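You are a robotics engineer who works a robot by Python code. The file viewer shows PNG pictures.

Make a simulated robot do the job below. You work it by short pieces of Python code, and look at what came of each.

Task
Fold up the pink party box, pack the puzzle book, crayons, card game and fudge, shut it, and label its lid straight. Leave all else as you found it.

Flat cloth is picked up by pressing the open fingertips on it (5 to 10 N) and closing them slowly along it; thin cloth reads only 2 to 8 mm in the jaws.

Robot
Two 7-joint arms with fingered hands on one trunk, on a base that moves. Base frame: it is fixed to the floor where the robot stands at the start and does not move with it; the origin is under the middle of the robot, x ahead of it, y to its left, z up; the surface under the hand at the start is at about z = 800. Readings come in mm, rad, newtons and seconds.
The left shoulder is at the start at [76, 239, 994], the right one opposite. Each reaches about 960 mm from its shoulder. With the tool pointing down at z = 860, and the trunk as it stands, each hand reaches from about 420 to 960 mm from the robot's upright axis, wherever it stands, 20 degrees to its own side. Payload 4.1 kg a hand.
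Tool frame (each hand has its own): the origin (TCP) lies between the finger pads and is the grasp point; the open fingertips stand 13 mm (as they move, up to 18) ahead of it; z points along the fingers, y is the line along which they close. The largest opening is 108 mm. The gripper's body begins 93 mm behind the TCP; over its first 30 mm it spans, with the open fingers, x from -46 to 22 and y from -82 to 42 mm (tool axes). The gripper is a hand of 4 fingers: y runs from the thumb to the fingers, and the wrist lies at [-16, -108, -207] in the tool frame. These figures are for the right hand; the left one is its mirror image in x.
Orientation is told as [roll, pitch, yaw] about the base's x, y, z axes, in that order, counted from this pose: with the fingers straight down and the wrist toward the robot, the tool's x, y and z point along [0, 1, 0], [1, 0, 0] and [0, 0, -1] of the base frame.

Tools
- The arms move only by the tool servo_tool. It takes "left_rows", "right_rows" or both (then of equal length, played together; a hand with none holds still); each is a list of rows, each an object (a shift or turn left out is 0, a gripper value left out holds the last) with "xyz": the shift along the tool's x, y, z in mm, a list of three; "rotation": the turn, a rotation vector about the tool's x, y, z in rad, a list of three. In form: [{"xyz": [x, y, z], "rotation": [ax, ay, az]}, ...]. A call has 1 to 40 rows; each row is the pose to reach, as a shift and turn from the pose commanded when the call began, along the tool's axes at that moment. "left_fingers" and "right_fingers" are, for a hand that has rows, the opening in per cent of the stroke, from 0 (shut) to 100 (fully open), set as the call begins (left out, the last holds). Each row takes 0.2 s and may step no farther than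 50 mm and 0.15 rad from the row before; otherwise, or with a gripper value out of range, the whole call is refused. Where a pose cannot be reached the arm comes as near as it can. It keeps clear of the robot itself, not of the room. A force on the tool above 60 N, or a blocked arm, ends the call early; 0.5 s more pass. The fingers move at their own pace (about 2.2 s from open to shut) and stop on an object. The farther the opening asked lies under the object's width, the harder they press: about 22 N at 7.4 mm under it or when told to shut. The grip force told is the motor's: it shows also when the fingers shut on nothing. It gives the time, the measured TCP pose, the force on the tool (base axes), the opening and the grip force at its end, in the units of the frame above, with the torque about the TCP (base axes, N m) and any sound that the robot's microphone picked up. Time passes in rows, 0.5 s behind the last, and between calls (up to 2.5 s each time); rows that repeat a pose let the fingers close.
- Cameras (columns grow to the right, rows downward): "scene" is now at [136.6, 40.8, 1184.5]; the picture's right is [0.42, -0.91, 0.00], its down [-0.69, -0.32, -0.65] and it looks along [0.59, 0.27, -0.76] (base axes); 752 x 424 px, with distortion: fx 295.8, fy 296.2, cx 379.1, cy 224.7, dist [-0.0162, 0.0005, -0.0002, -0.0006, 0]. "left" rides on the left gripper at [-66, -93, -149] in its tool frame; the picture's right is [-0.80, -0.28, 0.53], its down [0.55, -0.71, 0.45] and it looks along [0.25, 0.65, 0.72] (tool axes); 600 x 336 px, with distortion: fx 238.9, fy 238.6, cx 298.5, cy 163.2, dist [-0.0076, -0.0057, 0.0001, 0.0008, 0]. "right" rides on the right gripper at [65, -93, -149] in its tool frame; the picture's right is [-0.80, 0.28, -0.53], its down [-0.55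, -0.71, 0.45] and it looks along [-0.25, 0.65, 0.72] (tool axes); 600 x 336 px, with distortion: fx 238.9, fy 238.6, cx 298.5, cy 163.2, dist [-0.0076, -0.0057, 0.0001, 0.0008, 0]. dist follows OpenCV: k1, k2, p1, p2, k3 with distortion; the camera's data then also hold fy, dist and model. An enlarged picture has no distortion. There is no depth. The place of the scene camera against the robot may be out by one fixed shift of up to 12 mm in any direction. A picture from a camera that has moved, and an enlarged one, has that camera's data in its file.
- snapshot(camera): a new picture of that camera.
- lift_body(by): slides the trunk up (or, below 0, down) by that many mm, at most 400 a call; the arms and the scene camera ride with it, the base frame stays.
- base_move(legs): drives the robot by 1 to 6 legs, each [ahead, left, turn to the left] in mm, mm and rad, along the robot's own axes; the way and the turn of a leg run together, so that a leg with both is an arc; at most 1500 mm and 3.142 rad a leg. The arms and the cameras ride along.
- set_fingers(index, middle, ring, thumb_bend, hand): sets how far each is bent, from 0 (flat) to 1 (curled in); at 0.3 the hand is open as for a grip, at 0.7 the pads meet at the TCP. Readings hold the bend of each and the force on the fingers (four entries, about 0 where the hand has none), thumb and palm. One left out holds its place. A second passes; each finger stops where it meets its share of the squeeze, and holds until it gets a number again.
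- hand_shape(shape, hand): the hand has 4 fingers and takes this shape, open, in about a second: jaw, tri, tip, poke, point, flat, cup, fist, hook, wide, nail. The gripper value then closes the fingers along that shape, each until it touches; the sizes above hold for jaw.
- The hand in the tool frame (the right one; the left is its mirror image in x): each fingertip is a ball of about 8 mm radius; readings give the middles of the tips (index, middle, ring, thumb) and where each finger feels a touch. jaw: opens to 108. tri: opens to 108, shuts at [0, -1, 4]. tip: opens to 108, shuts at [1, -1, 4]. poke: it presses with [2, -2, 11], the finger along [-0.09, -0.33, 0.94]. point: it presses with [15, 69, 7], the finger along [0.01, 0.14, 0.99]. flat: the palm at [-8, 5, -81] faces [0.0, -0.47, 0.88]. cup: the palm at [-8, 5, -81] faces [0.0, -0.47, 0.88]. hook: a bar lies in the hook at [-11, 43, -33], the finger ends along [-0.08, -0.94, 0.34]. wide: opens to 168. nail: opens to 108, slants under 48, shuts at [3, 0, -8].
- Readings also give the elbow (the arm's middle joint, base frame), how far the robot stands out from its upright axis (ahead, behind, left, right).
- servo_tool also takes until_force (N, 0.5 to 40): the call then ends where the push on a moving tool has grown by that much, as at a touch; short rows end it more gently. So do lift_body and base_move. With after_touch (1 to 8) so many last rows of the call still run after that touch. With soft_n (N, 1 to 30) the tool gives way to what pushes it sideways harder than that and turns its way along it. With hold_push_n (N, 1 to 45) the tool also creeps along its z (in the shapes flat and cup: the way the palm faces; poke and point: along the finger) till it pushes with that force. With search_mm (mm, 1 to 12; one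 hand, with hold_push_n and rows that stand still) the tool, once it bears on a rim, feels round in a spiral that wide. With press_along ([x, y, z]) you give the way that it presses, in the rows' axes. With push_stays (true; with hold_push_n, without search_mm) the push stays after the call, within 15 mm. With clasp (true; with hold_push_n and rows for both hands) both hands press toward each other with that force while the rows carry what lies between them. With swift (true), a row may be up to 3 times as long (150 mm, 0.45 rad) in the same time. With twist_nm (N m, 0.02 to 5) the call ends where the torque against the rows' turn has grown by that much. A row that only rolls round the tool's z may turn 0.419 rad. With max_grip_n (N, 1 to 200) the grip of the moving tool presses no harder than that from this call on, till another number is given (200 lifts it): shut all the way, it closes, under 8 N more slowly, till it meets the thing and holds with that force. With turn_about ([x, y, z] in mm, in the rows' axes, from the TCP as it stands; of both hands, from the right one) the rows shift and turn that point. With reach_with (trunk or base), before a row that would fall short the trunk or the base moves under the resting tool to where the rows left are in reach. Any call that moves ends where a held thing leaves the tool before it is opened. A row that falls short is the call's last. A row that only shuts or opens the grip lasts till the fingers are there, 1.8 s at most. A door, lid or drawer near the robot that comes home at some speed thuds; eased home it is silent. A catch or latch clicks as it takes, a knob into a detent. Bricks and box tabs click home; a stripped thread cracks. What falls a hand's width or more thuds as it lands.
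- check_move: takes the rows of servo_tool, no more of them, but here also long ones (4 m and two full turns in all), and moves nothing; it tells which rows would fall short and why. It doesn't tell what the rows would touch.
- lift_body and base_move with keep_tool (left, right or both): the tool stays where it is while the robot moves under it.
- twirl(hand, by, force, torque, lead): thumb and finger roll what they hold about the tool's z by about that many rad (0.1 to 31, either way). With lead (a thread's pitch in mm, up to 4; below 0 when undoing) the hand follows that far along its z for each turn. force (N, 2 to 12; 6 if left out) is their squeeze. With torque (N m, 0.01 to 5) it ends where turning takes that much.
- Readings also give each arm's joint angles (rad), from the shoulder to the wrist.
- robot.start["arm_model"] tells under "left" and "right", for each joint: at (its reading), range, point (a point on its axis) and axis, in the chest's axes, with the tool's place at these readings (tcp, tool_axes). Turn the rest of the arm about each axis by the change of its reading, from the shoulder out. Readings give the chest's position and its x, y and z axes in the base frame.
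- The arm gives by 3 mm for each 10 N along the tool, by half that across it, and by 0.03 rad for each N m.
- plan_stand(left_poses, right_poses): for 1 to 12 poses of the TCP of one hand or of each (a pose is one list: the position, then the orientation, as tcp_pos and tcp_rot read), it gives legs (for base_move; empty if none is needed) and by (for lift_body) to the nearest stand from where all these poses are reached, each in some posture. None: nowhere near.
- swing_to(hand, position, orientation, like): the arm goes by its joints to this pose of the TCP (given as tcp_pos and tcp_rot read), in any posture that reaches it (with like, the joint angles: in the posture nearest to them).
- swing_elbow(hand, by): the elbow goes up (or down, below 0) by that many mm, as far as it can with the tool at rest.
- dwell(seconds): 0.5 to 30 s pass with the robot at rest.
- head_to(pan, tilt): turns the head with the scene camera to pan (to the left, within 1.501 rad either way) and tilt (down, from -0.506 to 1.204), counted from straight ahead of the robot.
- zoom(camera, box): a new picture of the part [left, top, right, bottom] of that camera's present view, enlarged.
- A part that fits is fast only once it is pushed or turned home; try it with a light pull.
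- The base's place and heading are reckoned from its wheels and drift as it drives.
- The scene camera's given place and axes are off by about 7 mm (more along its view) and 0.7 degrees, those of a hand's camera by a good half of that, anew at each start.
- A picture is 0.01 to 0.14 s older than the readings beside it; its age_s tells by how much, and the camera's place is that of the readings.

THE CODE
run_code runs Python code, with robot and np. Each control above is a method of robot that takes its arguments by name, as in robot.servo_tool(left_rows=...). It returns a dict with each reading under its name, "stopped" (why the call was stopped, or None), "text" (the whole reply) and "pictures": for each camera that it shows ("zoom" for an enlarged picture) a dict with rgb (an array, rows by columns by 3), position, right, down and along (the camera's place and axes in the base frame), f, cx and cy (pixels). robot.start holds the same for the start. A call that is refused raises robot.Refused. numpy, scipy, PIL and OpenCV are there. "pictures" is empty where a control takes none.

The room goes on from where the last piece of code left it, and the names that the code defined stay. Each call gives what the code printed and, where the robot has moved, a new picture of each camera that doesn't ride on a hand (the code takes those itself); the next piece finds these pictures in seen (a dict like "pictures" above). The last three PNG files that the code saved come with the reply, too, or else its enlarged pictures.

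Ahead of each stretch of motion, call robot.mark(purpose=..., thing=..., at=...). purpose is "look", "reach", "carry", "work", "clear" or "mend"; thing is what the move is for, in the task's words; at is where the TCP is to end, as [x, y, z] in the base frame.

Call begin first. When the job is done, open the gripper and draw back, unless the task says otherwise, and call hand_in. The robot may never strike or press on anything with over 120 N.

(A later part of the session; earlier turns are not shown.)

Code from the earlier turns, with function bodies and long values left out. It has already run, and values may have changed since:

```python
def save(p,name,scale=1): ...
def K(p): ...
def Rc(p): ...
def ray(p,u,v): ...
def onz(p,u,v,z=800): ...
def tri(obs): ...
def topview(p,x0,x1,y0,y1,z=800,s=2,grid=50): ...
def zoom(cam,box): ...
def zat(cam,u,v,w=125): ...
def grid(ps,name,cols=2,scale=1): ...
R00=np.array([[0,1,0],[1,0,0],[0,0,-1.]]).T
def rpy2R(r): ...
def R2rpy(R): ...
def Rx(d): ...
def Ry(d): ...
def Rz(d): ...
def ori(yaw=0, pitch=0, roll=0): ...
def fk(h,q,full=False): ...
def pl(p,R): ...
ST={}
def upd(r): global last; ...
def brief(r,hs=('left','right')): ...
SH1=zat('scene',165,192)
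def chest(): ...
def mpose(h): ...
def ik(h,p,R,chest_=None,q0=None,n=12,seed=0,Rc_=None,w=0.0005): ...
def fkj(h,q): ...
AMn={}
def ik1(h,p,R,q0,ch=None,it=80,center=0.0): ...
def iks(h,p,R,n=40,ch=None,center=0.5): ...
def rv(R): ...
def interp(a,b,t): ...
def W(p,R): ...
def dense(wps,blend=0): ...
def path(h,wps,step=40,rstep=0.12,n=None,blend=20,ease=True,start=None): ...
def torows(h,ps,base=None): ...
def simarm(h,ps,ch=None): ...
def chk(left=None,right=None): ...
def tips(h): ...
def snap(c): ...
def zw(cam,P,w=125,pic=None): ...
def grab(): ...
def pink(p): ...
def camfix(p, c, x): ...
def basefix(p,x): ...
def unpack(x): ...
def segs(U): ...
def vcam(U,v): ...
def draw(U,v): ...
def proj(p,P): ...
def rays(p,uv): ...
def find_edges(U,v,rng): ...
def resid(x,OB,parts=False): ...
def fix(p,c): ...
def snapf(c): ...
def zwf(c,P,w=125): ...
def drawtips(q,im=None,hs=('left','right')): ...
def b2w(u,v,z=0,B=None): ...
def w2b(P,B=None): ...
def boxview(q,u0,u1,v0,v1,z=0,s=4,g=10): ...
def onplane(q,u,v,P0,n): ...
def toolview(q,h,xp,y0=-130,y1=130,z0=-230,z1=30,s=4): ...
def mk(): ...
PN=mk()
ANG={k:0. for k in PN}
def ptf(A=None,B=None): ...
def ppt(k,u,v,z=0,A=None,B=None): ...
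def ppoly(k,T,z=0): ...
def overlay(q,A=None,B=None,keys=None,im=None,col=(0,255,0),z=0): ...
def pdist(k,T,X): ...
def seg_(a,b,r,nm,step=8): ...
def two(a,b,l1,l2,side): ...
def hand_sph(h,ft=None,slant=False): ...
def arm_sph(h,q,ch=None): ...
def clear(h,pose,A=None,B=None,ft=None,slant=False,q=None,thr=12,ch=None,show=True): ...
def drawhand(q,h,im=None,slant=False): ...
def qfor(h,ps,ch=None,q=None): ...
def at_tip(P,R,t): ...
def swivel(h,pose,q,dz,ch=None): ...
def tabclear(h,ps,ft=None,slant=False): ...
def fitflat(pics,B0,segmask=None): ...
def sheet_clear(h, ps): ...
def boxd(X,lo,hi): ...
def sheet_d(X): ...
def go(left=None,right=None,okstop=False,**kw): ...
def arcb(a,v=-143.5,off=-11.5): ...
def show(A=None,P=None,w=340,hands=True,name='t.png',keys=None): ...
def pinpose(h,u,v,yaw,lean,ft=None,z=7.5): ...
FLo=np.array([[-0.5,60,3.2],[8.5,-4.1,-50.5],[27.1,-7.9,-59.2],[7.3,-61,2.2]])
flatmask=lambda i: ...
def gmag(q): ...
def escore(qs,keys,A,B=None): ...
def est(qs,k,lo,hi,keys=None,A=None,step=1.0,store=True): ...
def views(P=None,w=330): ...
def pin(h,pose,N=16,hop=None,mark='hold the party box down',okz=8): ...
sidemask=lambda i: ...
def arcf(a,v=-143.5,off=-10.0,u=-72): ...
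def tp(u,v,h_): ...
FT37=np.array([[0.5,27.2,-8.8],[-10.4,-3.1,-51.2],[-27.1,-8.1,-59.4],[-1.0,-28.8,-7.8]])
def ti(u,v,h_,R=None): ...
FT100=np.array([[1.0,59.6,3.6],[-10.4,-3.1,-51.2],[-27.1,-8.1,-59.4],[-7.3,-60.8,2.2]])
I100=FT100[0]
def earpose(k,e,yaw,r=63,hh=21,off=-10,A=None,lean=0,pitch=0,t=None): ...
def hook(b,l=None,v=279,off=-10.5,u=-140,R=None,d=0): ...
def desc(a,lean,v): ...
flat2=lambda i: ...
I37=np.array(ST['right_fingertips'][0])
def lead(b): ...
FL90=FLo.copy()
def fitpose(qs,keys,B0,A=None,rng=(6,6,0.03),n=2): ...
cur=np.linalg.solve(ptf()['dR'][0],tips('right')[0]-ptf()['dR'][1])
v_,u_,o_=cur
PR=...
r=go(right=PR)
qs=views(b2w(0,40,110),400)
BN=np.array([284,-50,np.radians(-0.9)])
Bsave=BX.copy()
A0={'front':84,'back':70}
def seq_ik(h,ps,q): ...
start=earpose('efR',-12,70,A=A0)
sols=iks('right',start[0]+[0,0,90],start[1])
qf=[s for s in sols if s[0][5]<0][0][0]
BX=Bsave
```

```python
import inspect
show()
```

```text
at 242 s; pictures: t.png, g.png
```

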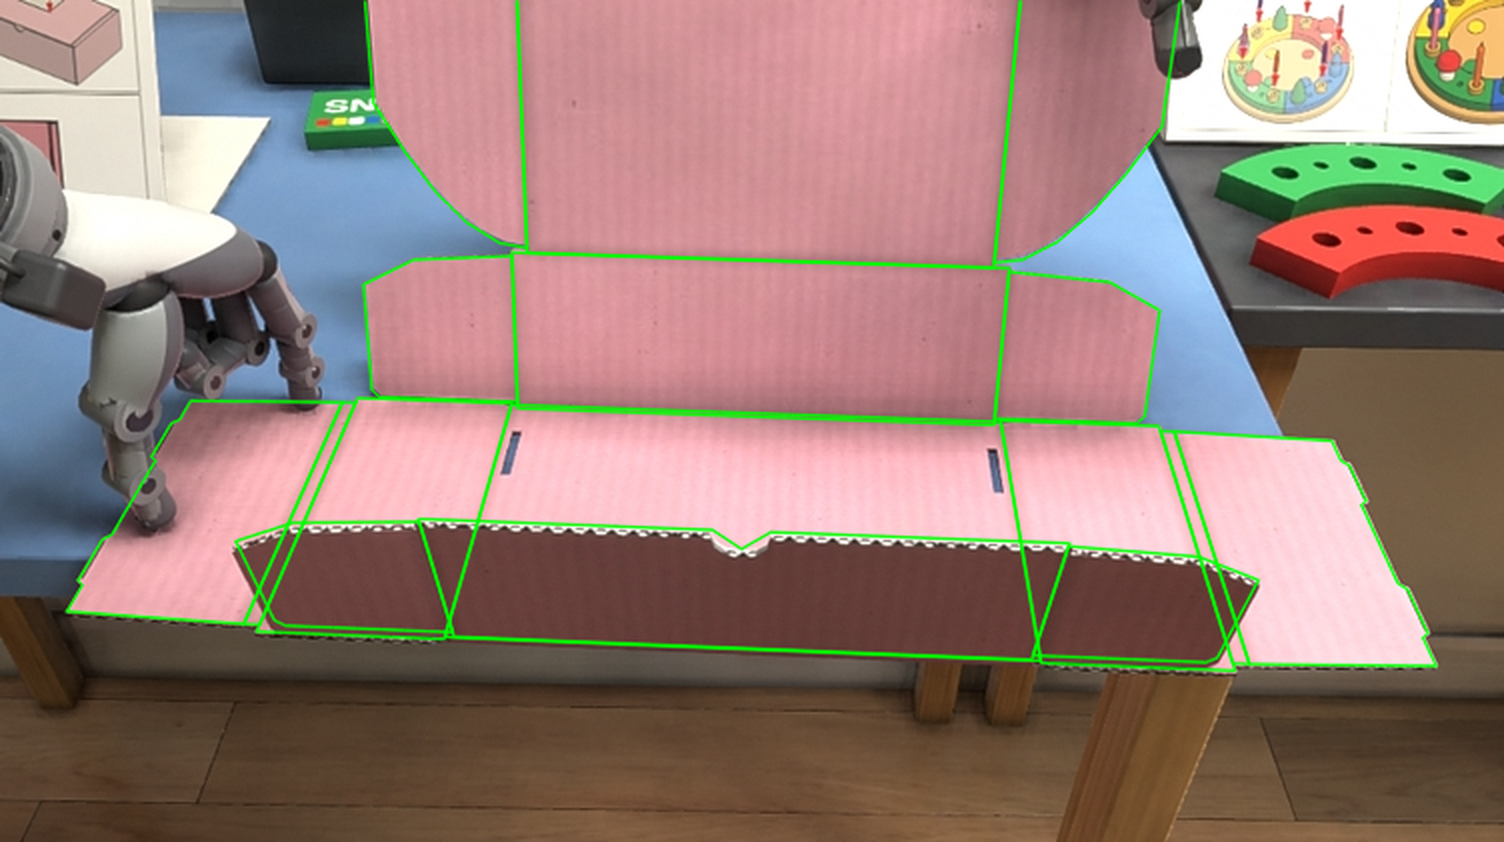

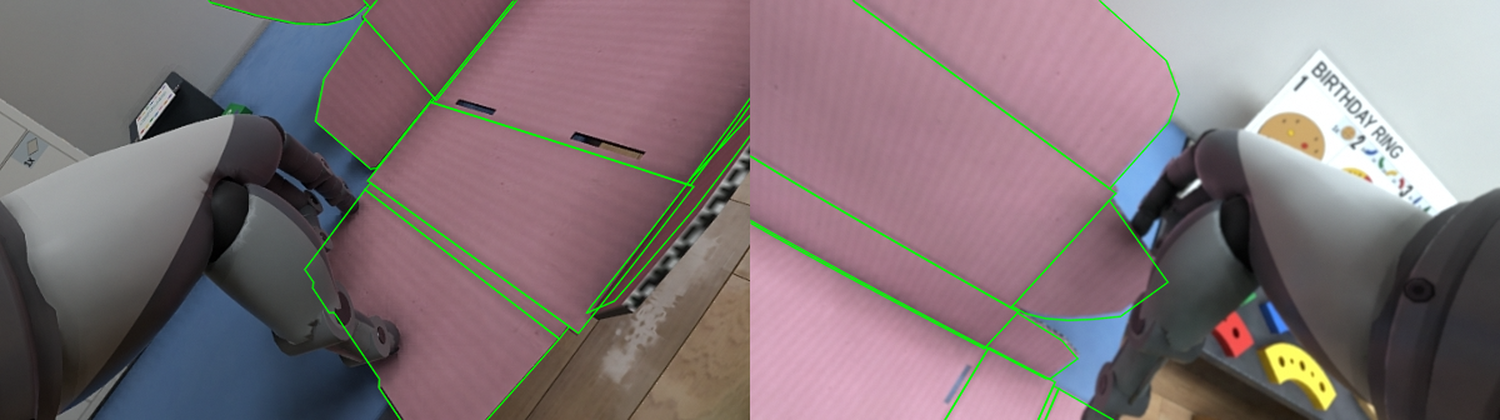

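```python
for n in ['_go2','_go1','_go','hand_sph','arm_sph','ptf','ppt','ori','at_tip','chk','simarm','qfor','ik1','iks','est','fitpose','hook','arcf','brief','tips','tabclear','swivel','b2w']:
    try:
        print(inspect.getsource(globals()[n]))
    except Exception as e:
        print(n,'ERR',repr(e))
print(PN)
print(FLo,FL90,FT100,I100,FT37,I37)
print(type(SH1))
try:
    save(SH1 if isinstance(SH1,np.ndarray) else SH1['rgb'],'s.png',2)
except Exception as e: print(e)
```

```text
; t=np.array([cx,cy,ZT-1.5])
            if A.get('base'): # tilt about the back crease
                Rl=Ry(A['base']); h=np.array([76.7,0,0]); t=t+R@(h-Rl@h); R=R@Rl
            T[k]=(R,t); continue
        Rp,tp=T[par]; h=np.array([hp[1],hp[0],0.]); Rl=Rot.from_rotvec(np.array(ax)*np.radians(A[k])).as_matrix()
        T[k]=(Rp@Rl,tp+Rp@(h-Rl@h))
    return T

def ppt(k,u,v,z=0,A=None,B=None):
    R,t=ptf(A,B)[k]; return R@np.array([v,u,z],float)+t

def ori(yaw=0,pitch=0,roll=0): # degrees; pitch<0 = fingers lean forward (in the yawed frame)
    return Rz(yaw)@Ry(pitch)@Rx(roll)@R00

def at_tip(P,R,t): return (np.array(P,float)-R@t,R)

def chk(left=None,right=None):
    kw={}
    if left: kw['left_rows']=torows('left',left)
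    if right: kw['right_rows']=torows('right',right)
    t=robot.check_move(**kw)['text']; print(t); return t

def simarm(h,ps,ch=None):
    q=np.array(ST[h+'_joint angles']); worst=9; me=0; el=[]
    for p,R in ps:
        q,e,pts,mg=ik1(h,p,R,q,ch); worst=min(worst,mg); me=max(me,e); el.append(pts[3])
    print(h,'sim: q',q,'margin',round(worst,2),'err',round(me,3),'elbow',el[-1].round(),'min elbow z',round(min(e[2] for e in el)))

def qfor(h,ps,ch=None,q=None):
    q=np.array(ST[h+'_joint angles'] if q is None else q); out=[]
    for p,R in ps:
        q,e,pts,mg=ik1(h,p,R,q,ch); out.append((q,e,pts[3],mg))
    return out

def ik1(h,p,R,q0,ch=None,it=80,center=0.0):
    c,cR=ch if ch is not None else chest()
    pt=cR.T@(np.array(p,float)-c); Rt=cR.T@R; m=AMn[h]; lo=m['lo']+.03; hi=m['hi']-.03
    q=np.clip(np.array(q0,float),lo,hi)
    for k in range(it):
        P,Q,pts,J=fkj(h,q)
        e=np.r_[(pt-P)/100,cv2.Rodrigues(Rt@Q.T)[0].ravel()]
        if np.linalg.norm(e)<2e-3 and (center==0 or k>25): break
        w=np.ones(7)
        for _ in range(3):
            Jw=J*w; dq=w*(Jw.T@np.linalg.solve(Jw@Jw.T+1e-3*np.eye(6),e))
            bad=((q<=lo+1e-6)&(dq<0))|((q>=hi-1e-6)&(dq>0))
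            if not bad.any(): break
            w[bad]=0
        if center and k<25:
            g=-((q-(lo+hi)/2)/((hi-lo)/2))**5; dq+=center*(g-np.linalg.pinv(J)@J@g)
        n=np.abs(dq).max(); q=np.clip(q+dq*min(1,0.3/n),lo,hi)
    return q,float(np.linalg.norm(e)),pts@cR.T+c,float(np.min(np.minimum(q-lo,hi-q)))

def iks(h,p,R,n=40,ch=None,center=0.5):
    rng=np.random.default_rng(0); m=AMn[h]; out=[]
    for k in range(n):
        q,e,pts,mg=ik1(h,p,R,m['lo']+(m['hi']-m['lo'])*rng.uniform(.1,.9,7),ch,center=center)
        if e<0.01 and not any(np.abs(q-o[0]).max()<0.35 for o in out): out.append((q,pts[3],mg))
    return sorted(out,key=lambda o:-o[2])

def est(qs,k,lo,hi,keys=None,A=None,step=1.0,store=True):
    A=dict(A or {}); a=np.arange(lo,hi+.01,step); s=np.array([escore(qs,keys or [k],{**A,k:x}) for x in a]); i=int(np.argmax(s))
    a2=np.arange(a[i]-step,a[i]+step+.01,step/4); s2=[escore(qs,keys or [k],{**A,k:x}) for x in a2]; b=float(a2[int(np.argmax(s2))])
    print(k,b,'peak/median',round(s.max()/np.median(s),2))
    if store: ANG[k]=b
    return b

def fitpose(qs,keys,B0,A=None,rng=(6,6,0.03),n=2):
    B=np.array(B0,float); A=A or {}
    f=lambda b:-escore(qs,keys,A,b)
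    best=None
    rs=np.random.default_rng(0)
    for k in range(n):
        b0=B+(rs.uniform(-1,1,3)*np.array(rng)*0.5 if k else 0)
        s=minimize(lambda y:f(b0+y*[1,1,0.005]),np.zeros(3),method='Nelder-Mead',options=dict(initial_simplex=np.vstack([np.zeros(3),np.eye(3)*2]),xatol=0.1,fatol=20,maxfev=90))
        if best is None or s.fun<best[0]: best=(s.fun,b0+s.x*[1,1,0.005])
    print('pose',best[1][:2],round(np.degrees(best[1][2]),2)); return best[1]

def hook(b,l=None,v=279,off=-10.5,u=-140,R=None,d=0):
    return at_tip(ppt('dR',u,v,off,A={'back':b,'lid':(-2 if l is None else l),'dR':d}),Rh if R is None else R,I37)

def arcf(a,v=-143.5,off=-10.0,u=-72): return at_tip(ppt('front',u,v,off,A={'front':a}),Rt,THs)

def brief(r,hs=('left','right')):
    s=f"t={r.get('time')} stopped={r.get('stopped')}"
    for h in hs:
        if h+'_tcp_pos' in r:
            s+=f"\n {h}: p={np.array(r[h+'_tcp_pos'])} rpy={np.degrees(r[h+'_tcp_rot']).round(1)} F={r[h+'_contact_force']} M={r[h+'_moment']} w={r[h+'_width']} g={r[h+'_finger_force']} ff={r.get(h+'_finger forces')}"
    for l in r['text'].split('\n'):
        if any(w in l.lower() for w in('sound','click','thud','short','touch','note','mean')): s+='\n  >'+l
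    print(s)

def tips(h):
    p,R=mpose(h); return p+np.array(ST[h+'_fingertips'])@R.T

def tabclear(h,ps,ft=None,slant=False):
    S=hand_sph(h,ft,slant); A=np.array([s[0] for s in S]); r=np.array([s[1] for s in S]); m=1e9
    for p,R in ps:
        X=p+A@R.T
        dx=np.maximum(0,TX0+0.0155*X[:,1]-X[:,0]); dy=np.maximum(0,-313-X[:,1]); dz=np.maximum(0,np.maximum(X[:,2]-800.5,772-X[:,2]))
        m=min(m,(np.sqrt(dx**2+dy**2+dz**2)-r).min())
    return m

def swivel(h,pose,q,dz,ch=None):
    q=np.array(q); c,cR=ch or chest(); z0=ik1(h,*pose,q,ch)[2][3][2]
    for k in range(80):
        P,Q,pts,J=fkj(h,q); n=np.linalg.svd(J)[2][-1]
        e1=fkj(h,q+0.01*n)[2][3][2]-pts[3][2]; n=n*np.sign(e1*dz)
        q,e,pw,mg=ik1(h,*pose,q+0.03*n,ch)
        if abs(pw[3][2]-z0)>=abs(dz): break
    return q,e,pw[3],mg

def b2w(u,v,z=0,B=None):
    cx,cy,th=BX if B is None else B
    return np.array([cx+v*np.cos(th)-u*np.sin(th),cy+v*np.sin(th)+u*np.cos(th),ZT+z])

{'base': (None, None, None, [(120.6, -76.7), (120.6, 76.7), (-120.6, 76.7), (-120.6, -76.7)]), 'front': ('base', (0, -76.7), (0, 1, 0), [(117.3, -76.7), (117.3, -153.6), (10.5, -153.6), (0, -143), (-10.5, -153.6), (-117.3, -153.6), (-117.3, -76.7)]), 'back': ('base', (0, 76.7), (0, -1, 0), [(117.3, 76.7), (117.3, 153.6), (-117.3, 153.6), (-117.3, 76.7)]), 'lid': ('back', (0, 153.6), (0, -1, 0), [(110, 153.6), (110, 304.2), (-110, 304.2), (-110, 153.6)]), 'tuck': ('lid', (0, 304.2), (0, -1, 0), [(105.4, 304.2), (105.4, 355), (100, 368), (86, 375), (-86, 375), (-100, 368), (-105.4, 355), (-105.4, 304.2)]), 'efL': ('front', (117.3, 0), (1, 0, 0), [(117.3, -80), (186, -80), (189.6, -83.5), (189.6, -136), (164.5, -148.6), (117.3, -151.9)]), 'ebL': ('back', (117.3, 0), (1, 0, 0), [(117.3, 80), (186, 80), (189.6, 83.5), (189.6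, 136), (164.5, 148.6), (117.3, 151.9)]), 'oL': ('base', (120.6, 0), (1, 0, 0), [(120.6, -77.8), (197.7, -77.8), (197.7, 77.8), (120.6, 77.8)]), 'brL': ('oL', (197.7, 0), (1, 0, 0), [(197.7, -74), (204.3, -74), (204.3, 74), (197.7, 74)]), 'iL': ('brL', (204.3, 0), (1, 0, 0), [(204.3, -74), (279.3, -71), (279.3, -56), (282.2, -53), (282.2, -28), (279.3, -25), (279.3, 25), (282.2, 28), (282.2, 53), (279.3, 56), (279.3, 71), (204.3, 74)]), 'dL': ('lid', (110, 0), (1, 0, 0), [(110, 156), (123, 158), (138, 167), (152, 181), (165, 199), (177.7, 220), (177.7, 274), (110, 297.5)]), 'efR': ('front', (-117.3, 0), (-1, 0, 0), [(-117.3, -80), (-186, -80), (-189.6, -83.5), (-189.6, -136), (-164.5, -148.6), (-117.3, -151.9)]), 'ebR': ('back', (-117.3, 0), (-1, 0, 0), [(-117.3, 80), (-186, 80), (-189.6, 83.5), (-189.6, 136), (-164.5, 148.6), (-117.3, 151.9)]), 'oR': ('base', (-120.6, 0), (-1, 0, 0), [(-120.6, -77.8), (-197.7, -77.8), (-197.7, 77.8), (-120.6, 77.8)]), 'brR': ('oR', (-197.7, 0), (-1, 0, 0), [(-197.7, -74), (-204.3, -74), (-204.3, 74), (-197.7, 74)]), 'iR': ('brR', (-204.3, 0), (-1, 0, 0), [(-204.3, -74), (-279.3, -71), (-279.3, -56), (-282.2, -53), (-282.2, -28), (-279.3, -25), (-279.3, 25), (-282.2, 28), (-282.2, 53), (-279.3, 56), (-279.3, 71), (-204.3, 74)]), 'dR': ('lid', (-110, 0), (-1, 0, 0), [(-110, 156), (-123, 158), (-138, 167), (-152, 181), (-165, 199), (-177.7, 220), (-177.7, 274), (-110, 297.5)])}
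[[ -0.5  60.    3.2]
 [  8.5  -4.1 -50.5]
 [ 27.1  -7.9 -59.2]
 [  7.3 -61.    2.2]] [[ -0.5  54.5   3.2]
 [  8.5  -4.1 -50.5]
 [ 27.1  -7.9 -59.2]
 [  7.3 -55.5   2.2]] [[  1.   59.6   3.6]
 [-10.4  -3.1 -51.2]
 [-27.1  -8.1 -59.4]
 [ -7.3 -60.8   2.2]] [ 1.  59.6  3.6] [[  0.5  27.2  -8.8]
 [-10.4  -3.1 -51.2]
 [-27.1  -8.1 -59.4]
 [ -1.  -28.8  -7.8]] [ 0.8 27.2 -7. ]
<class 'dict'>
at 242 s; pictures: s.png
```

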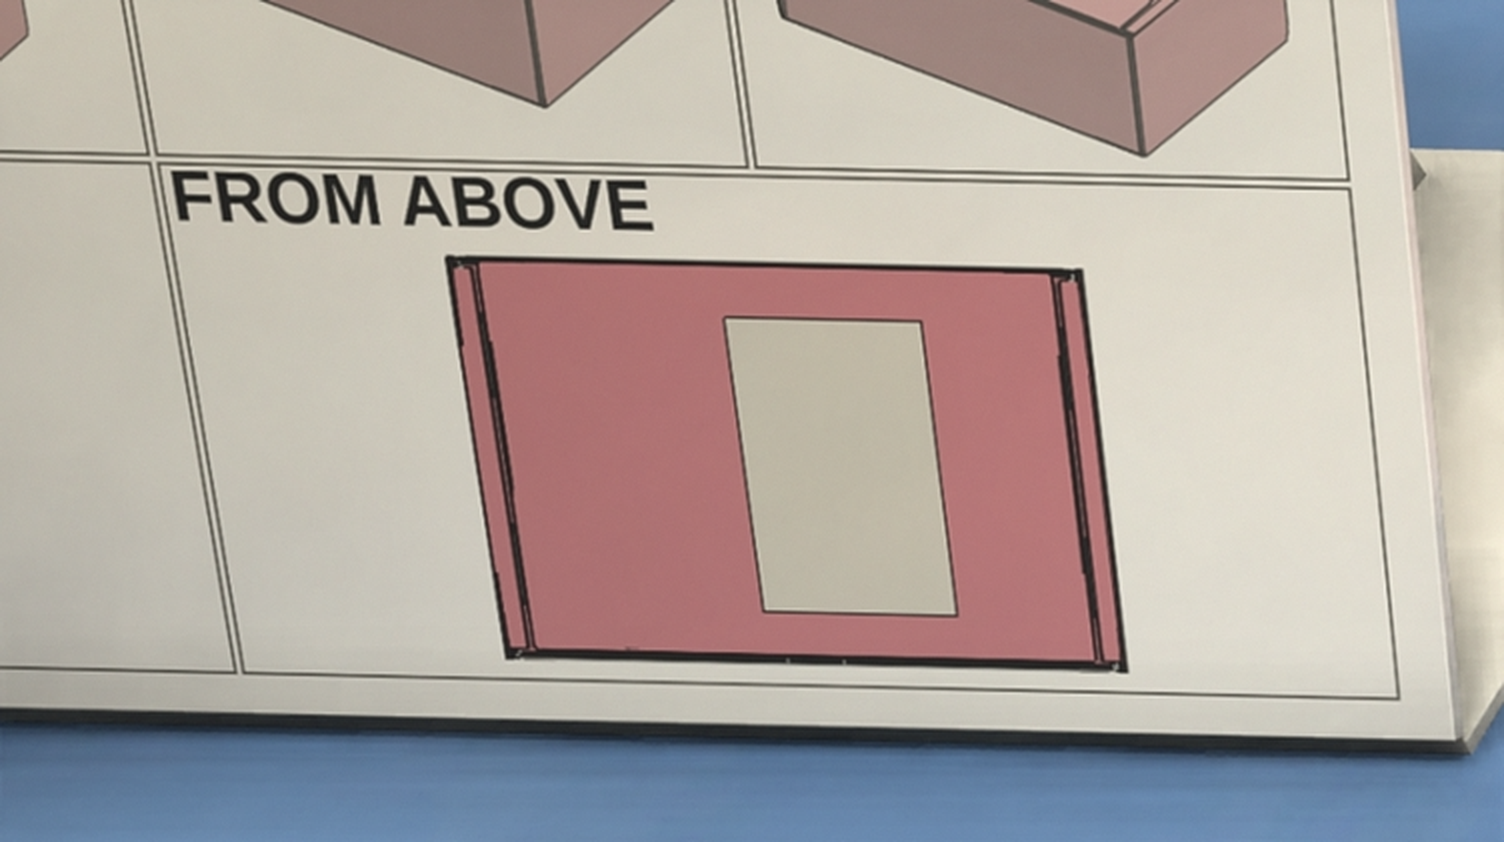

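```python
np.set_printoptions(precision=2,suppress=True,linewidth=160)
print(ST['left_fingertips'],ST['right_fingertips']); print(ST['left_joint angles'],ST['right_joint angles'],ST['left_elbow'],ST['right_elbow'])
print(AMn['right']['lo'],AMn['right']['hi'],AMn['left']['lo'],AMn['left']['hi'])
pR,RR=mpose('right'); print(pR,np.degrees(R2rpy(RR)))
clear('right',(pR,RR))
pL,RL=mpose('left'); print(pL,np.degrees(R2rpy(RL)), tips('left'))
pe=earpose('efR',-12,70); print(pe[0])
for o in iks('right',pe[0]+[0,0,90],pe[1]): print(o[0],o[1].round(),round(o[2],2))
```

```text
[[0.0, 51.1, 5.6], [9.3, -3.8, -51.9], [26.9, -7.8, -61.4], [5.0, -45.1, 3.1]] [[0.9, 28.0, -7.1], [-9.5, -4.0, -51.4], [-27.1, -8.1, -59.4], [-10.1, -82.1, -8.4]]
[1.627, 1.398, -1.749, 2.232, 1.059, -0.759, 1.03] [1.717, 0.969, -1.189, 1.382, -1.742, 1.431, -2.346] [-23.3, 491.9, 1110.5] [84.3, -472.6, 1128.7]
[-1.15 -0.4  -2.57  0.03 -2.86 -2.01 -3.  ] [2.97 2.57 2.57 2.51 2.86 2.01 3.  ] [-1.15 -0.4  -2.57  0.03 -2.86 -2.01 -3.  ] [2.97 2.57 2.57 2.51 2.86 2.01 3.  ]
[ 382.3 -198.   986.8] [-0.11  3.27 -0.23]
    [(4.7, 'dR', 'index_tip'), (11.1, 'tuck', 'index')]
[290.7 187.4 812.7] [  0.46   0.69 -24.01] [[337.33 166.68 806.49]
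 [291.41 196.81 864.71]
 [294.99 214.4  874.4 ]
 [251.52 210.35 810.18]]
[ 126.49 -279.    823.1 ]
[ 1.76  1.66 -1.67  2.11 -0.9   0.87  2.49] [-122. -630. 1138.] 0.38
[ 1.18  1.58 -0.95  2.08 -1.04  1.05  2.64] [-104. -642. 1075.] 0.33
[ 0.88  1.41 -0.5   2.05 -1.18  1.27  2.76] [ -77. -639. 1004.] 0.21
[-0.48  2.33  0.36  2.09 -0.34  0.65  2.  ] [-154. -571. 1230.] 0.2
[ 2.41 -0.1   2.35  2.04 -1.65 -1.76 -2.45] [  22.  -84. 1230.] 0.19
[ 0.81  1.41 -0.27  2.42  1.93 -1.27  0.  ] [ -88. -643.  998.] 0.06
[ 1.44  1.67 -1.08  2.44  2.06 -0.92 -0.15] [-128. -639. 1117.] 0.05
[ 1.79  1.69 -1.48  2.44  2.1  -0.84 -0.2 ] [-135. -631. 1146.] 0.05
[ 2.48 -0.08  2.36  2.44  1.38  1.69  0.33] [   4.  -85. 1251.] 0.04
at 242 s; pictures: none, as the robot has not moved
```

```python
BX0=BX.copy(); BN=np.array([284.,-56.,np.radians(-0.9)])
def jawft(op,h='right'):
    o=op/100; sx=1 if h=='right' else -1
    return np.array([[9,8+53*o,4],[-10,8+54*o,4],[-28,8+54*o,0],[1-8*o,-9-52*o,3-o]])*[sx,1,1]
def sidepose(s,a,phi,pitch,op=100,sd=66,off=-10,v=0,B=None,split=0.5):
    S='L' if s>0 else 'R'; h='left' if s>0 else 'right'; B_=BX if B is None else B
    P=ppt('i'+S,s*(204.3+sd),v,off,A={'o'+S:a,'br'+S:phi*split,'i'+S:phi*(1-split)},B=B_)
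    return at_tip(P,ori(-s*90+np.degrees(B_[2]),pitch,0),jawft(op,h)[1])
BX=BN.copy()
seq=[(earpose('efR',-12,70)[0]+[0,0,60],earpose('efR',-12,70)[1])]+[earpose('efR',e,70) for e in range(-12,136,21)]
seq+=[(seq[-1][0]+[0,0,80],seq[-1][1])]+[earpose('ebR',e,62) for e in range(-25,136,20)]
n1=len(seq)
seq+=[(seq[-1][0]+[0,0,90],seq[-1][1])]+[sidepose(-1,45,0,-30),sidepose(-1,20,0,-50)]+[sidepose(-1,a,0,-60+a/6) for a in range(-5,91,19)]+[sidepose(-1,90,p,-45+p/6,100-p*.37) for p in range(30,91,30)]+[sidepose(-1,90,p,-30+(p-90)/3,67-(p-90)*.65,sd=55) for p in range(120,181,30)]
seq+=[(b2w(-40,0,20),ori(80)),(b2w(-120,0,150),ori(40)),(b2w(-100,0,150),ori(0)),(b2w(0,-80,100),ori(0,-30))]
for q0 in ([1.76,1.66,-1.67,2.11,-0.9,0.87,2.49],[1.44,1.67,-1.08,2.34,2.06,-0.92,-0.15]):
    print(q0)
    q=np.array(q0)
    for i,(p,R) in enumerate(seq):
        q,e,pts,mg=ik1('right',p,R,q,center=0.15)
        if i%2==0 or e>0.01: print(i,p.round(),q,round(e,3),pts[3].round(),round(mg,2))
BX=BX0.copy()
```

```text
[1.76, 1.66, -1.67, 2.11, -0.9, 0.87, 2.49]
0 [ 159. -288.  883.] [ 1.63  1.6  -1.62  2.02 -0.91  0.84  2.41] 0.0 [ -99. -628. 1122.] 0.47
2 [ 182. -292.  826.] [ 1.47  1.53 -1.59  1.96 -0.95  0.77  2.35] 0.0 [ -76. -626. 1094.] 0.52
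4 [ 224. -276.  833.] [ 1.5   1.42 -1.6   1.83 -0.92  0.79  2.34] 0.0 [ -39. -607. 1092.] 0.63
6 [ 246. -236.  835.] [ 1.59  1.31 -1.67  1.78 -0.92  0.75  2.4 ] 0.0 [  -3. -580. 1102.] 0.57
8 [ 235. -192.  834.] [ 1.72  1.24 -1.8   1.83 -0.92  0.64  2.5 ] 0.0 [  17. -555. 1126.] 0.48
10 [ 372. -281.  812.] [ 1.53  1.14 -1.7   1.33 -0.76  0.82  2.21] 0.0 [  47. -543. 1073.] 0.76
12 [ 332. -291.  828.] [ 1.53  1.25 -1.65  1.48 -0.83  0.82  2.29] 0.0 [  16. -570. 1082.] 0.68
14 [ 296. -271.  842.] [ 1.6   1.3  -1.69  1.63 -0.88  0.77  2.41] 0.0 [   1. -577. 1102.] 0.57
16 [ 280. -231.  848.] [ 1.71  1.27 -1.79  1.71 -0.9   0.69  2.51] 0.0 [  10. -562. 1125.] 0.46
18 [ 292. -189.  844.] [ 1.79  1.16 -1.9   1.68 -0.84  0.61  2.54] 0.0 [  37. -528. 1141.] 0.43
20 [ 269. -345.  873.] [ 1.19  1.4  -1.41  1.44 -0.19  1.21  1.4 ] 0.0 [ -44. -621. 1029.] 0.77
22 [ 269. -358.  727.] [ 0.74  1.06 -1.24  1.06  0.13  1.53  0.98] 0.0 [ -32. -585.  862.] 0.44
24 [ 269. -347.  827.] [ 0.81  1.24 -1.14  1.32  0.06  1.35  1.17] 0.0 [ -47. -616.  926.] 0.63
26 [ 270. -279.  897.] [ 0.96  1.29 -1.13  1.52 -0.03  1.12  1.36] 0.0 [ -36. -616.  968.] 0.86
28 [ 272. -196.  915.] [ 1.14  1.23 -1.22  1.63 -0.18  0.91  1.54] 0.0 [   1. -593.  994.] 0.85
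30 [ 273. -146.  875.] [ 1.27  1.15 -1.36  1.64 -0.34  0.79  1.67] 0.0 [  33. -565. 1009.] 0.84
32 [ 272. -157.  838.] [ 1.48  1.11 -1.56  1.6  -0.64  0.84  1.94] 0.0 [  54. -538. 1059.] 0.88
34 [283. -96. 824.] [ 1.68  0.94 -1.74  1.57 -0.82  0.72  2.34] 0.0 [  93. -472. 1102.] 0.63
36 [ 282. -156.  954.] [ 2.39  1.06 -2.54  1.85 -0.3   0.3   2.97] 0.511 [ -21. -462. 1285.] 0.0
37 [204. -55. 904.] [ 2.71  0.34 -2.51  2.48  0.64 -1.01  2.97] 0.066 [ -58. -179. 1350.] 0.0
[1.44, 1.67, -1.08, 2.34, 2.06, -0.92, -0.15]
0 [ 159. -288.  883.] [ 1.32  1.6  -1.05  2.36  1.99 -0.92 -0.2 ] 0.0 [-105. -638. 1094.] 0.13
2 [ 182. -292.  826.] [ 1.12  1.52 -1.    2.31  1.84 -0.89 -0.22] 0.0 [ -86. -639. 1053.] 0.17
4 [ 224. -276.  833.] [ 1.1   1.38 -0.92  2.18  1.8  -0.99 -0.21] 0.0 [ -45. -622. 1025.] 0.3
6 [ 246. -236.  835.] [ 1.13  1.25 -0.91  2.14  1.72 -1.04 -0.11] 0.0 [  -5. -597. 1007.] 0.34
8 [ 235. -192.  834.] [ 1.17  1.18 -0.94  2.19  1.62 -1.04  0.03] 0.0 [  18. -579.  999.] 0.29
10 [ 372. -281.  812.] [ 1.16  1.08 -0.93  1.69  1.7  -1.1  -0.3 ] 0.0 [  40. -557.  982.] 0.8
12 [ 332. -291.  828.] [ 1.11  1.18 -0.87  1.84  1.71 -1.11 -0.23] 0.0 [  12. -583.  988.] 0.64
14 [ 296. -271.  842.] [ 1.11  1.22 -0.86  1.99  1.69 -1.09 -0.1 ] 0.0 [  -1. -594.  998.] 0.49
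16 [ 280. -231.  848.] [ 1.16  1.19 -0.9   2.07  1.62 -1.08  0.03] 0.0 [  12. -584. 1002.] 0.41
18 [ 292. -189.  844.] [ 1.22  1.1  -0.97  2.04  1.55 -1.07  0.11] 0.0 [  41. -557. 1000.] 0.44
20 [ 269. -345.  873.] [ 0.72  1.11 -0.22  1.62  2.3  -1.44 -0.96] 0.0 [ -40. -605.  900.] 0.54
22 [ 269. -358.  727.] [ 0.48  0.65  0.18  1.2   2.28 -1.74 -1.29] 0.0 [ -51. -510.  741.] 0.23
24 [ 269. -347.  827.] [ 0.52  0.72  0.21  1.47  2.25 -1.63 -1.02] 0.0 [ -44. -530.  765.] 0.34
26 [ 270. -279.  897.] [ 0.61  0.73  0.14  1.69  2.16 -1.49 -0.79] 0.0 [ -16. -524.  786.] 0.49
28 [ 272. -196.  915.] [ 0.73  0.73 -0.05  1.84  2.01 -1.36 -0.62] 0.0 [  18. -511.  811.] 0.62
30 [ 273. -146.  875.] [ 0.8   0.75 -0.28  1.89  1.87 -1.27 -0.55] 0.0 [  35. -508.  832.] 0.59
32 [ 272. -157.  838.] [ 1.    0.89 -0.6   1.91  1.8  -1.28 -0.47] 0.0 [  54. -526.  907.] 0.57
34 [283. -96. 824.] [ 1.22  0.85 -0.93  1.93  1.6  -1.16 -0.13] 0.0 [  94. -486.  961.] 0.56
36 [ 282. -156.  954.] [ 1.73  1.05 -1.33  2.19  1.26 -1.45  1.55] 0.0 [  64. -497. 1137.] 0.29
37 [204. -55. 904.] [ 1.64  0.66 -1.51  2.48  0.58 -1.98  2.06] 0.08 [ 138. -377. 1068.] 0.0
at 242 s; pictures: none, as the robot has not moved
```

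```python
def fkw(h,q,ch=None):
    c,cR=ch or chest(); P,Q,pts,J=fkj(h,np.array(q,float)); return cR@P+c,cR@Q,pts@cR.T+c
def minclear(h,ps,qs=None,A=None,B=None,ft=None,slant=False,thr=15):
    best={}
    for i,p in enumerate(ps):
        for d,k,n in clear(h,p,A=A[i] if isinstance(A,list) else A,B=B[i] if isinstance(B,list) else B,ft=ft[i] if isinstance(ft,list) else ft,slant=slant,q=None if qs is None else qs[i],thr=thr,show=False):
            if (k,n) not in best or d<best[(k,n)][0]: best[(k,n)]=(d,i)
    o=sorted([(v[0],k[0],k[1],v[1]) for k,v in best.items()]); print('  ',h,o[:10]); return o
pR,RR=mpose('right')
outR=path('right',[(pR+[10,-12,4],RR),(pR+[10,-70,10],RR),(np.array([230,-400,1000.]),ori(25))],step=40,blend=10)
qs=qfor('right',outR); print(len(outR),qs[-1][0],max(k[1] for k in qs)); minclear('right',outR,[k[0] for k in qs])
BX=BN.copy(); pe=earpose('efR',-12,70); BX=BX0.copy()
for tgt in ([159,-330,900],[170,-380,930]):
    q1=ik1('right',np.array(tgt,float),pe[1],[1.32,1.6,-1.05,2.36,1.99,-0.92,-0.2],center=0.15); print(q1[0],q1[1],q1[3])
    q0=qs[-1][0]; Q=[q0+(q1[0]-q0)*t for t in np.linspace(0,1,21)]; P=[fkw('right',q)[:2] for q in Q]
    print(np.array([p[0] for p in P[::2]]).round().T); minclear('right',P,Q,thr=80)
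```

```text
9 [ 0.82  1.26  0.01  1.72 -1.67  1.72 -2.97] 0.2572091356642904
   right []
[ 1.24  1.68 -0.94  2.29  2.12 -0.99 -0.35] 1.0041468937921492e-09 0.1970165111724791
[[ 226.  189.  138.  107.  122.  186.  271.  337.  345.  280.  159.]
 [-420. -316. -246. -219. -229. -259. -293. -319. -332. -334. -330.]
 [ 994. 1052. 1135. 1233. 1320. 1364. 1340. 1247. 1114.  984.  900.]]
   right [(64.5, 'efR', 'index', 20), (65.2, 'efR', 'index_tip', 20)]
[ 1.26  1.73 -0.91  2.14  2.25 -1.11 -0.52] 6.482835226666232e-10 0.343094563110816
[[ 226.  191.  145.  120.  143.  213.  301.  363.  365.  294.  170.]
 [-420. -319. -253. -235. -258. -305. -355. -392. -407. -400. -380.]
 [ 994. 1058. 1151. 1257. 1349. 1392. 1363. 1265. 1129. 1004.  930.]]
   right []
at 242 s; pictures: none, as the robot has not moved
```

```python
q=np.array(ST['right_joint angles']); P,Q,pts,J=fkj('right',q); ax=J[3:].T
print('q7 axis in tool',Q.T@ax[6],'point',Q.T@(pts[6]-P),'q6 axis',Q.T@ax[5],Q.T@(pts[5]-P),'q5',Q.T@ax[4],Q.T@(pts[4]-P))
d=P-pts[6]; print('TCP off q7 axis',np.linalg.norm(d-ax[6]*(d@ax[6])))
print(ST["right joints allow a turn about the tool's z of"], ST['stands out'], ST['trunk travel left (down, up)'])
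def segd(X,a,b):
    t=np.clip((X-a)@(b-a)/max(1e-9,(b-a)@(b-a)),0,1); return np.linalg.norm(X-a-t[:,None]*(b-a),axis=1)
def swingsim(h,q0,q1,n=25):
    Q=[q0+(q1-q0)*t for t in np.linspace(0,1,n)]; P=[fkw(h,q)[:2] for q in Q]; X=np.array([p[0] for p in P])
    return segd(X,X[0],X[-1]).max(),min(X[0,2],X[-1,2])-X[:,2].min(),P,Q
for p0,R0 in [([250,-370,1000],ori(0)),([250,-370,1000],ori(0,-30)),([300,-370,1000],ori(0,-50)),([300,-330,1020],ori(-20,-40))]:
    q0,e,_,mg=ik1('right',np.array(p0,float),R0,q)
    for nm,qq in (('wrap',[1.63,1.6,-1.62,2.02,-0.91,0.84,2.41]),('flip',[1.32,1.6,-1.05,2.36,1.99,-0.92,-0.2])):
        for R1 in (ori(70),ori(70,-30)):
            q1,e1,_,mg1=ik1('right',np.array([160,-330,920.]),R1,qq,center=0.15)
            s=swingsim('right',q0,q1); print(p0,q0,round(e,2),nm,q1,round(e1,2),'dev',round(s[0]),'sink',round(s[1]))
```

```text
q7 axis in tool [-0.   0.6  0.8] point [ -16.25  -75.17 -163.03] q6 axis [ 0.7  -0.57  0.43] [ -16.25 -108.19 -207.05] q5 [ 0.71  0.64 -0.31] [-220.7  -214.14 -166.34]
TCP off q7 axis 41.39819749588195
[1.745, -0.524] [771.0, 289.0, 623.0, 492.0] [-495.0, 445.0]
[250, -370, 1000] [ 1.58  1.54 -1.09  1.83 -1.6   1.35 -2.45] 0.0 wrap [ 1.59  1.68 -1.52  1.95 -0.83  0.99  2.32] 0.0 dev 50 sink 0
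[250, -370, 1000] [ 1.58  1.54 -1.09  1.83 -1.6   1.35 -2.45] 0.0 wrap [ 1.15  1.85 -1.41  2.1  -0.06  0.69  1.46] 0.0 dev 62 sink 0
[250, -370, 1000] [ 1.58  1.54 -1.09  1.83 -1.6   1.35 -2.45] 0.0 flip [ 1.28  1.68 -0.92  2.26  2.16 -1.03 -0.34] 0.0 dev 349 sink 0
[250, -370, 1000] [ 1.58  1.54 -1.09  1.83 -1.6   1.35 -2.45] 0.0 flip [ 0.43  1.79 -0.24  2.16  2.74 -0.71 -1.01] 0.0 dev 313 sink 0
[250, -370, 1000] [ 1.51  1.75 -1.09  2.23 -2.1   0.98 -2.01] 0.0 wrap [ 1.59  1.68 -1.52  1.95 -0.83  0.99  2.32] 0.0 dev 35 sink 5
[250, -370, 1000] [ 1.51  1.75 -1.09  2.23 -2.1   0.98 -2.01] 0.0 wrap [ 1.15  1.85 -1.41  2.1  -0.06  0.69  1.46] 0.0 dev 42 sink 6
[250, -370, 1000] [ 1.51  1.75 -1.09  2.23 -2.1   0.98 -2.01] 0.0 flip [ 1.28  1.68 -0.92  2.26  2.16 -1.03 -0.34] 0.0 dev 321 sink 0
[250, -370, 1000] [ 1.51  1.75 -1.09  2.23 -2.1   0.98 -2.01] 0.0 flip [ 0.43  1.79 -0.24  2.16  2.74 -0.71 -1.01] 0.0 dev 281 sink 0
[300, -370, 1000] [ 1.37  1.69 -1.09  2.34 -2.75  0.97 -1.59] 0.0 wrap [ 1.59  1.68 -1.52  1.95 -0.83  0.99  2.32] 0.0 dev 62 sink 24
[300, -370, 1000] [ 1.37  1.69 -1.09  2.34 -2.75  0.97 -1.59] 0.0 wrap [ 1.15  1.85 -1.41  2.1  -0.06  0.69  1.46] 0.0 dev 56 sink 44
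[300, -370, 1000] [ 1.37  1.69 -1.09  2.34 -2.75  0.97 -1.59] 0.0 flip [ 1.28  1.68 -0.92  2.26  2.16 -1.03 -0.34] 0.0 dev 308 sink 0
[300, -370, 1000] [ 1.37  1.69 -1.09  2.34 -2.75  0.97 -1.59] 0.0 flip [ 0.43  1.79 -0.24  2.16  2.74 -0.71 -1.01] 0.0 dev 255 sink 4
[300, -330, 1020] [ 1.74  1.38 -1.26  2.24 -2.45  1.59 -1.59] 0.0 wrap [ 1.59  1.68 -1.52  1.95 -0.83  0.99  2.32] 0.0 dev 50 sink 18
[300, -330, 1020] [ 1.74  1.38 -1.26  2.24 -2.45  1.59 -1.59] 0.0 wrap [ 1.15  1.85 -1.41  2.1  -0.06  0.69  1.46] 0.0 dev 67 sink 47
[300, -330, 1020] [ 1.74  1.38 -1.26  2.24 -2.45  1.59 -1.59] 0.0 flip [ 1.28  1.68 -0.92  2.26  2.16 -1.03 -0.34] 0.0 dev 348 sink 0
[300, -330, 1020] [ 1.74  1.38 -1.26  2.24 -2.45  1.59 -1.59] 0.0 flip [ 0.43  1.79 -0.24  2.16  2.74 -0.71 -1.01] 0.0 dev 306 sink 0
at 242 s; pictures: none, as the robot has not moved
```

```python
pR,RR=mpose('right')
outR=path('right',[(pR+[9,-10,3],RR),(pR+[5,-75,8],RR),(np.array([270,-370,990.]),ori(0))],step=36,blend=10)
qs=qfor('right',outR); print(len(outR),qs[-1][0],max(k[1] for k in qs))
minclear('right',outR,[k[0] for k in qs],thr=20)
BX=BN.copy(); pe=earpose('efR',-14,70); BX=BX0.copy()
SWT=(pe[0]+[-5,-25,60],pe[1]); q1=ik1('right',*SWT,[1.63,1.6,-1.62,2.02,-0.91,0.84,2.41],center=0.15); SWQ=q1[0]; print(SWT[0],SWQ,q1[3])
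s=swingsim('right',qs[-1][0],SWQ); print(s[0],s[1]); minclear('right',s[2],s[3],B=BN,ft=FT100,thr=60)
def pushpose(B,dv=0,uc=20,lean=15,h=10.5):
    mid=(FL90[0]+FL90[3])/2; d=FL90[0]-FL90[3]
    Rl=ori(-90,0,lean); dw=Rl@d; yaw=-90+np.degrees(B[2])+np.degrees(np.arctan2(-dw[0],-dw[1]))
    R=ori(yaw,0,lean); dw=R@d; R=Rz(yaw)@Ry(np.degrees(np.arctan2(dw[2],np.hypot(dw[0],dw[1]))))@Rx(lean)@R00
    return at_tip(b2w(uc,70.8+dv,h,B),R,mid)
pp=pushpose(BX,-8); print(pp[0],np.degrees(R2rpy(pp[1])),[w2b(pp[0]+pp[1]@t).round(1) for t in FL90[[0,3]]])
pL,RL=mpose('left')
inL=path('left',[(pL+[0,0,16],RL),(b2w(170,22,26),ori(-70,0,6)),(pushpose(BX,-30,60,13,18)),pp],step=32,blend=15)
qs=qfor('left',inL); print(len(inL),qs[-1][0],max(k[1] for k in qs),min(k[3] for k in qs),qs[-1][2]); minclear('left',inL[1:],[k[0] for k in qs[1:]],ft=FL90,thr=14)
Bs=[BX+(BN-BX)*t for t in np.linspace(0,1,6)]; pu=[pushpose(B) for B in Bs]; minclear('left',pu,B=Bs,ft=FL90,thr=14)
```

```text
8 [ 1.56  1.5  -1.1   1.78 -1.62  1.33 -2.46] 5.471626243052695e-05
   right [(15.2, 'dR', 'index_tip', 0)]
[ 152.4 -311.7  882.8] [ 1.55  1.66 -1.55  2.02 -0.89  0.88  2.35] 0.4665360132427794
53.056593742388415 0.0
   right [(22.5, 'efR', 'index_tip', 24), (34.7, 'efR', 'index', 24)]
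[316.65 -34.73 815.74] [ 15.    -1.55 -89.05] [array([-35.1,  62.8,  10.5]), array([75.1, 62.8, 10.5])]
15 [ 1.72  0.93 -1.66  1.94  1.68 -0.52 -0.29] 0.00013539569320846767 0.2662340761420112 [  98.32  354.81 1116.81]
   left [(2.0, 'base', 'thumb_tip', 13), (2.2, 'base', 'index_tip', 13), (5.0, 'table', 'thumb_tip', 13), (5.2, 'table', 'index_tip', 13), (7.3, 'back', 'thumb_tip', 13), (7.5, 'back', 'index_tip', 13), (7.5, 'ebL', 'index_tip', 1), (10.5, 'oL', 'thumb_tip', 10), (10.9, 'ebL', 'index', 1), (11.1, 'back', 'ring', 13)]
   left [(-0.1, 'back', 'thumb_tip', 0), (0.1, 'back', 'index_tip', 0), (2.0, 'base', 'thumb_tip', 0), (2.2, 'base', 'index_tip', 0), (3.6, 'back', 'ring', 0), (5.0, 'table', 'thumb_tip', 0), (5.2, 'table', 'index_tip', 0), (8.0, 'back', 'ring_tip', 0), (10.7, 'back', 'index', 0), (10.8, 'lid', 'ring', 0)]
at 242 s; pictures: none, as the robot has not moved
```

```python
pp=pushpose(BX,-8,lean=17)
inL=path('left',[(pL+[0,0,16],RL),(b2w(175,16,26),ori(-70,0,6)),(pushpose(BX,-30,60,14,18)),pp],step=32,blend=15)
robot.mark(purpose='reach',thing='pink party box: back wall, to push the box further onto the table',at=list(map(float,pp[0])))
r=go(left=inL,right=outR,rf=100,minc=1)
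print(ST['left_fingertips'])
Bs=[BX+(BN-BX)*t for t in np.linspace(0,1,7)]; pu=[pushpose(B,lean=17) for B in Bs]
robot.mark(purpose='work',thing='push the pink party box further onto the table',at=list(map(float,pu[-1][0])))
r=go(left=pu,lf=90,minc=1)
BX=BN.copy()
qs_=views(); BX=fitpose(qs_[:1],['base','oL','iL','oR','iR','front'],BN); est(qs_,'back',55,85,keys=['back','lid','ebL','ebR','dL','dR']); est(qs_,'front',70,95,keys=['front','efL','efR'])
show()
```

```text
t=242.7 stopped=stopped in row 3 (left hand): the held thing left the tool; the commanded pose is now the measured one
 left: p=[289.  186.4 819.5] rpy=[  0.6   0.4 -27.7] F=[0.1, 0.6, 0.2] M=[-0.03, 0.02, 0.0] w=91.0 g=0.0 ff=[0.1, 0.1, 0.1, 0.0, 0.0, 0.0]
 right: p=[ 391.8 -226.1  991.8] rpy=[-0.3  3.  -0.2] F=[-0.1, 0.2, 0.5] M=[0.02, 0.01, 0.0] w=97.9 g=0.0 ff=[0.0, 0.0, 0.0, 0.1, 0.1, 0.1]
Traceback (most recent call last):
  File "code82", line 5, in <module>
    r=go(left=inL,right=outR,rf=100,minc=1)
  File "code37", line 7, in go
    raise RuntimeError('stopped: '+r['stopped'])
RuntimeError: stopped: stopped in row 3 (left hand): the held thing left the tool; the commanded pose is now the measured one
at 243 s; pictures: scene
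```

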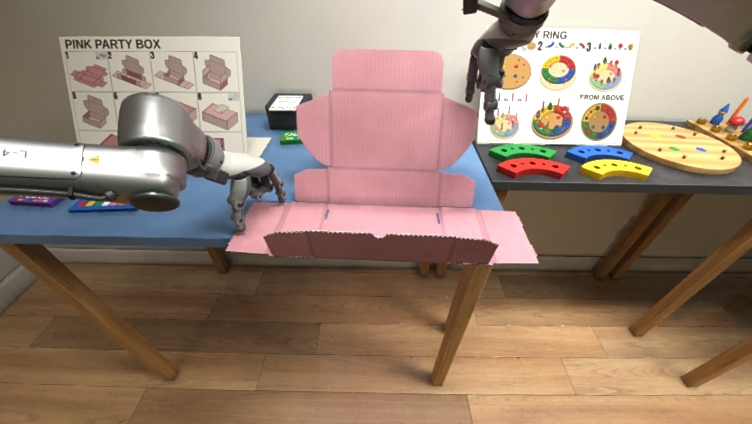

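```python
pL,RL=mpose('left'); pR,RR=mpose('right')
inL=path('left',[(b2w(225,14,24),ori(-42,0,2)),(b2w(175,16,26),ori(-70,0,6)),(pushpose(BX,-30,60,14,18)),pp],step=32,blend=15)
outR=path('right',[(pR+[-3,-47,4],RR),(np.array([270,-370,990.]),ori(0))],step=36,blend=10)
o=minclear('left',inL,ft=FL90,thr=12); o2=minclear('right',outR,ft=FT100,thr=15)
assert o[0][0]>1
r=go(left=inL,right=outR,lf=90,minc=1)
print(ST['left_fingertips'])
Bs=[BX+(BN-BX)*t for t in np.linspace(0,1,7)]; pu=[pushpose(B,lean=17) for B in Bs]
robot.mark(purpose='work',thing='push the pink party box further onto the table',at=list(map(float,pu[-1][0])))
r=go(left=pu,minc=1)
BX=BN.copy()
qs_=views(); BX=fitpose(qs_[:1],['base','oL','iL','oR','iR','front'],BN); est(qs_,'back',55,85,keys=['back','lid','ebL','ebR','dL','dR']); est(qs_,'front',70,95,keys=['front','efL','efR'])
show()
```

```text
left [(2.0, 'base', 'thumb_tip', 13), (2.2, 'base', 'index_tip', 13), (5.0, 'table', 'thumb_tip', 13), (5.2, 'table', 'index_tip', 13), (6.8, 'iL', 'index_tip', 0), (7.1, 'brL', 'index_tip', 0), (7.3, 'back', 'thumb_tip', 13), (7.5, 'back', 'index_tip', 13), (8.2, 'iL', 'thumb_tip', 0), (9.4, 'oL', 'index_tip', 0)]
   right []
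t=249.0 stopped=None
 left: p=[318.1 -35.  815.8] rpy=[ 17.2  -1.3 -88.9] F=[0.0, 0.5, 0.5] M=[0.02, 0.02, 0.04] w=98.2 g=0.1 ff=[0.0, 0.1, 0.1, 0.1, 0.0, 0.1]
 right: p=[ 269.2 -370.3  990.9] rpy=[ 0.2 -0.1 -0.2] F=[1.1, 0.4, -0.2] M=[0.0, 0.0, -0.01] w=99.1 g=0.0 ff=[0.0, 0.0, 0.0, 0.1, 0.1, 0.0]
[[-0.7, 56.8, 4.9], [8.4, -4.1, -51.0], [26.9, -6.9, -59.9], [8.0, -56.3, 3.1]]
t=251.1 stopped=None
 left: p=[351.1 -38.7 813.9] rpy=[ 16.8  -1.6 -87.2] F=[-0.4, 0.2, 1.2] M=[-0.08, -0.02, -0.03] w=98.3 g=0.1 ff=[1.1, 0.1, 0.0, 0.1, 0.0, 0.0]
  >left_touch: [[4.9, 63.3, 9.1], -, -, -]
pose [284.37 -54.06] -1.4
back 58.25 peak/median 1.45
front 80.25 peak/median 2.65
at 258 s; pictures: scene, t.png, g.png
```

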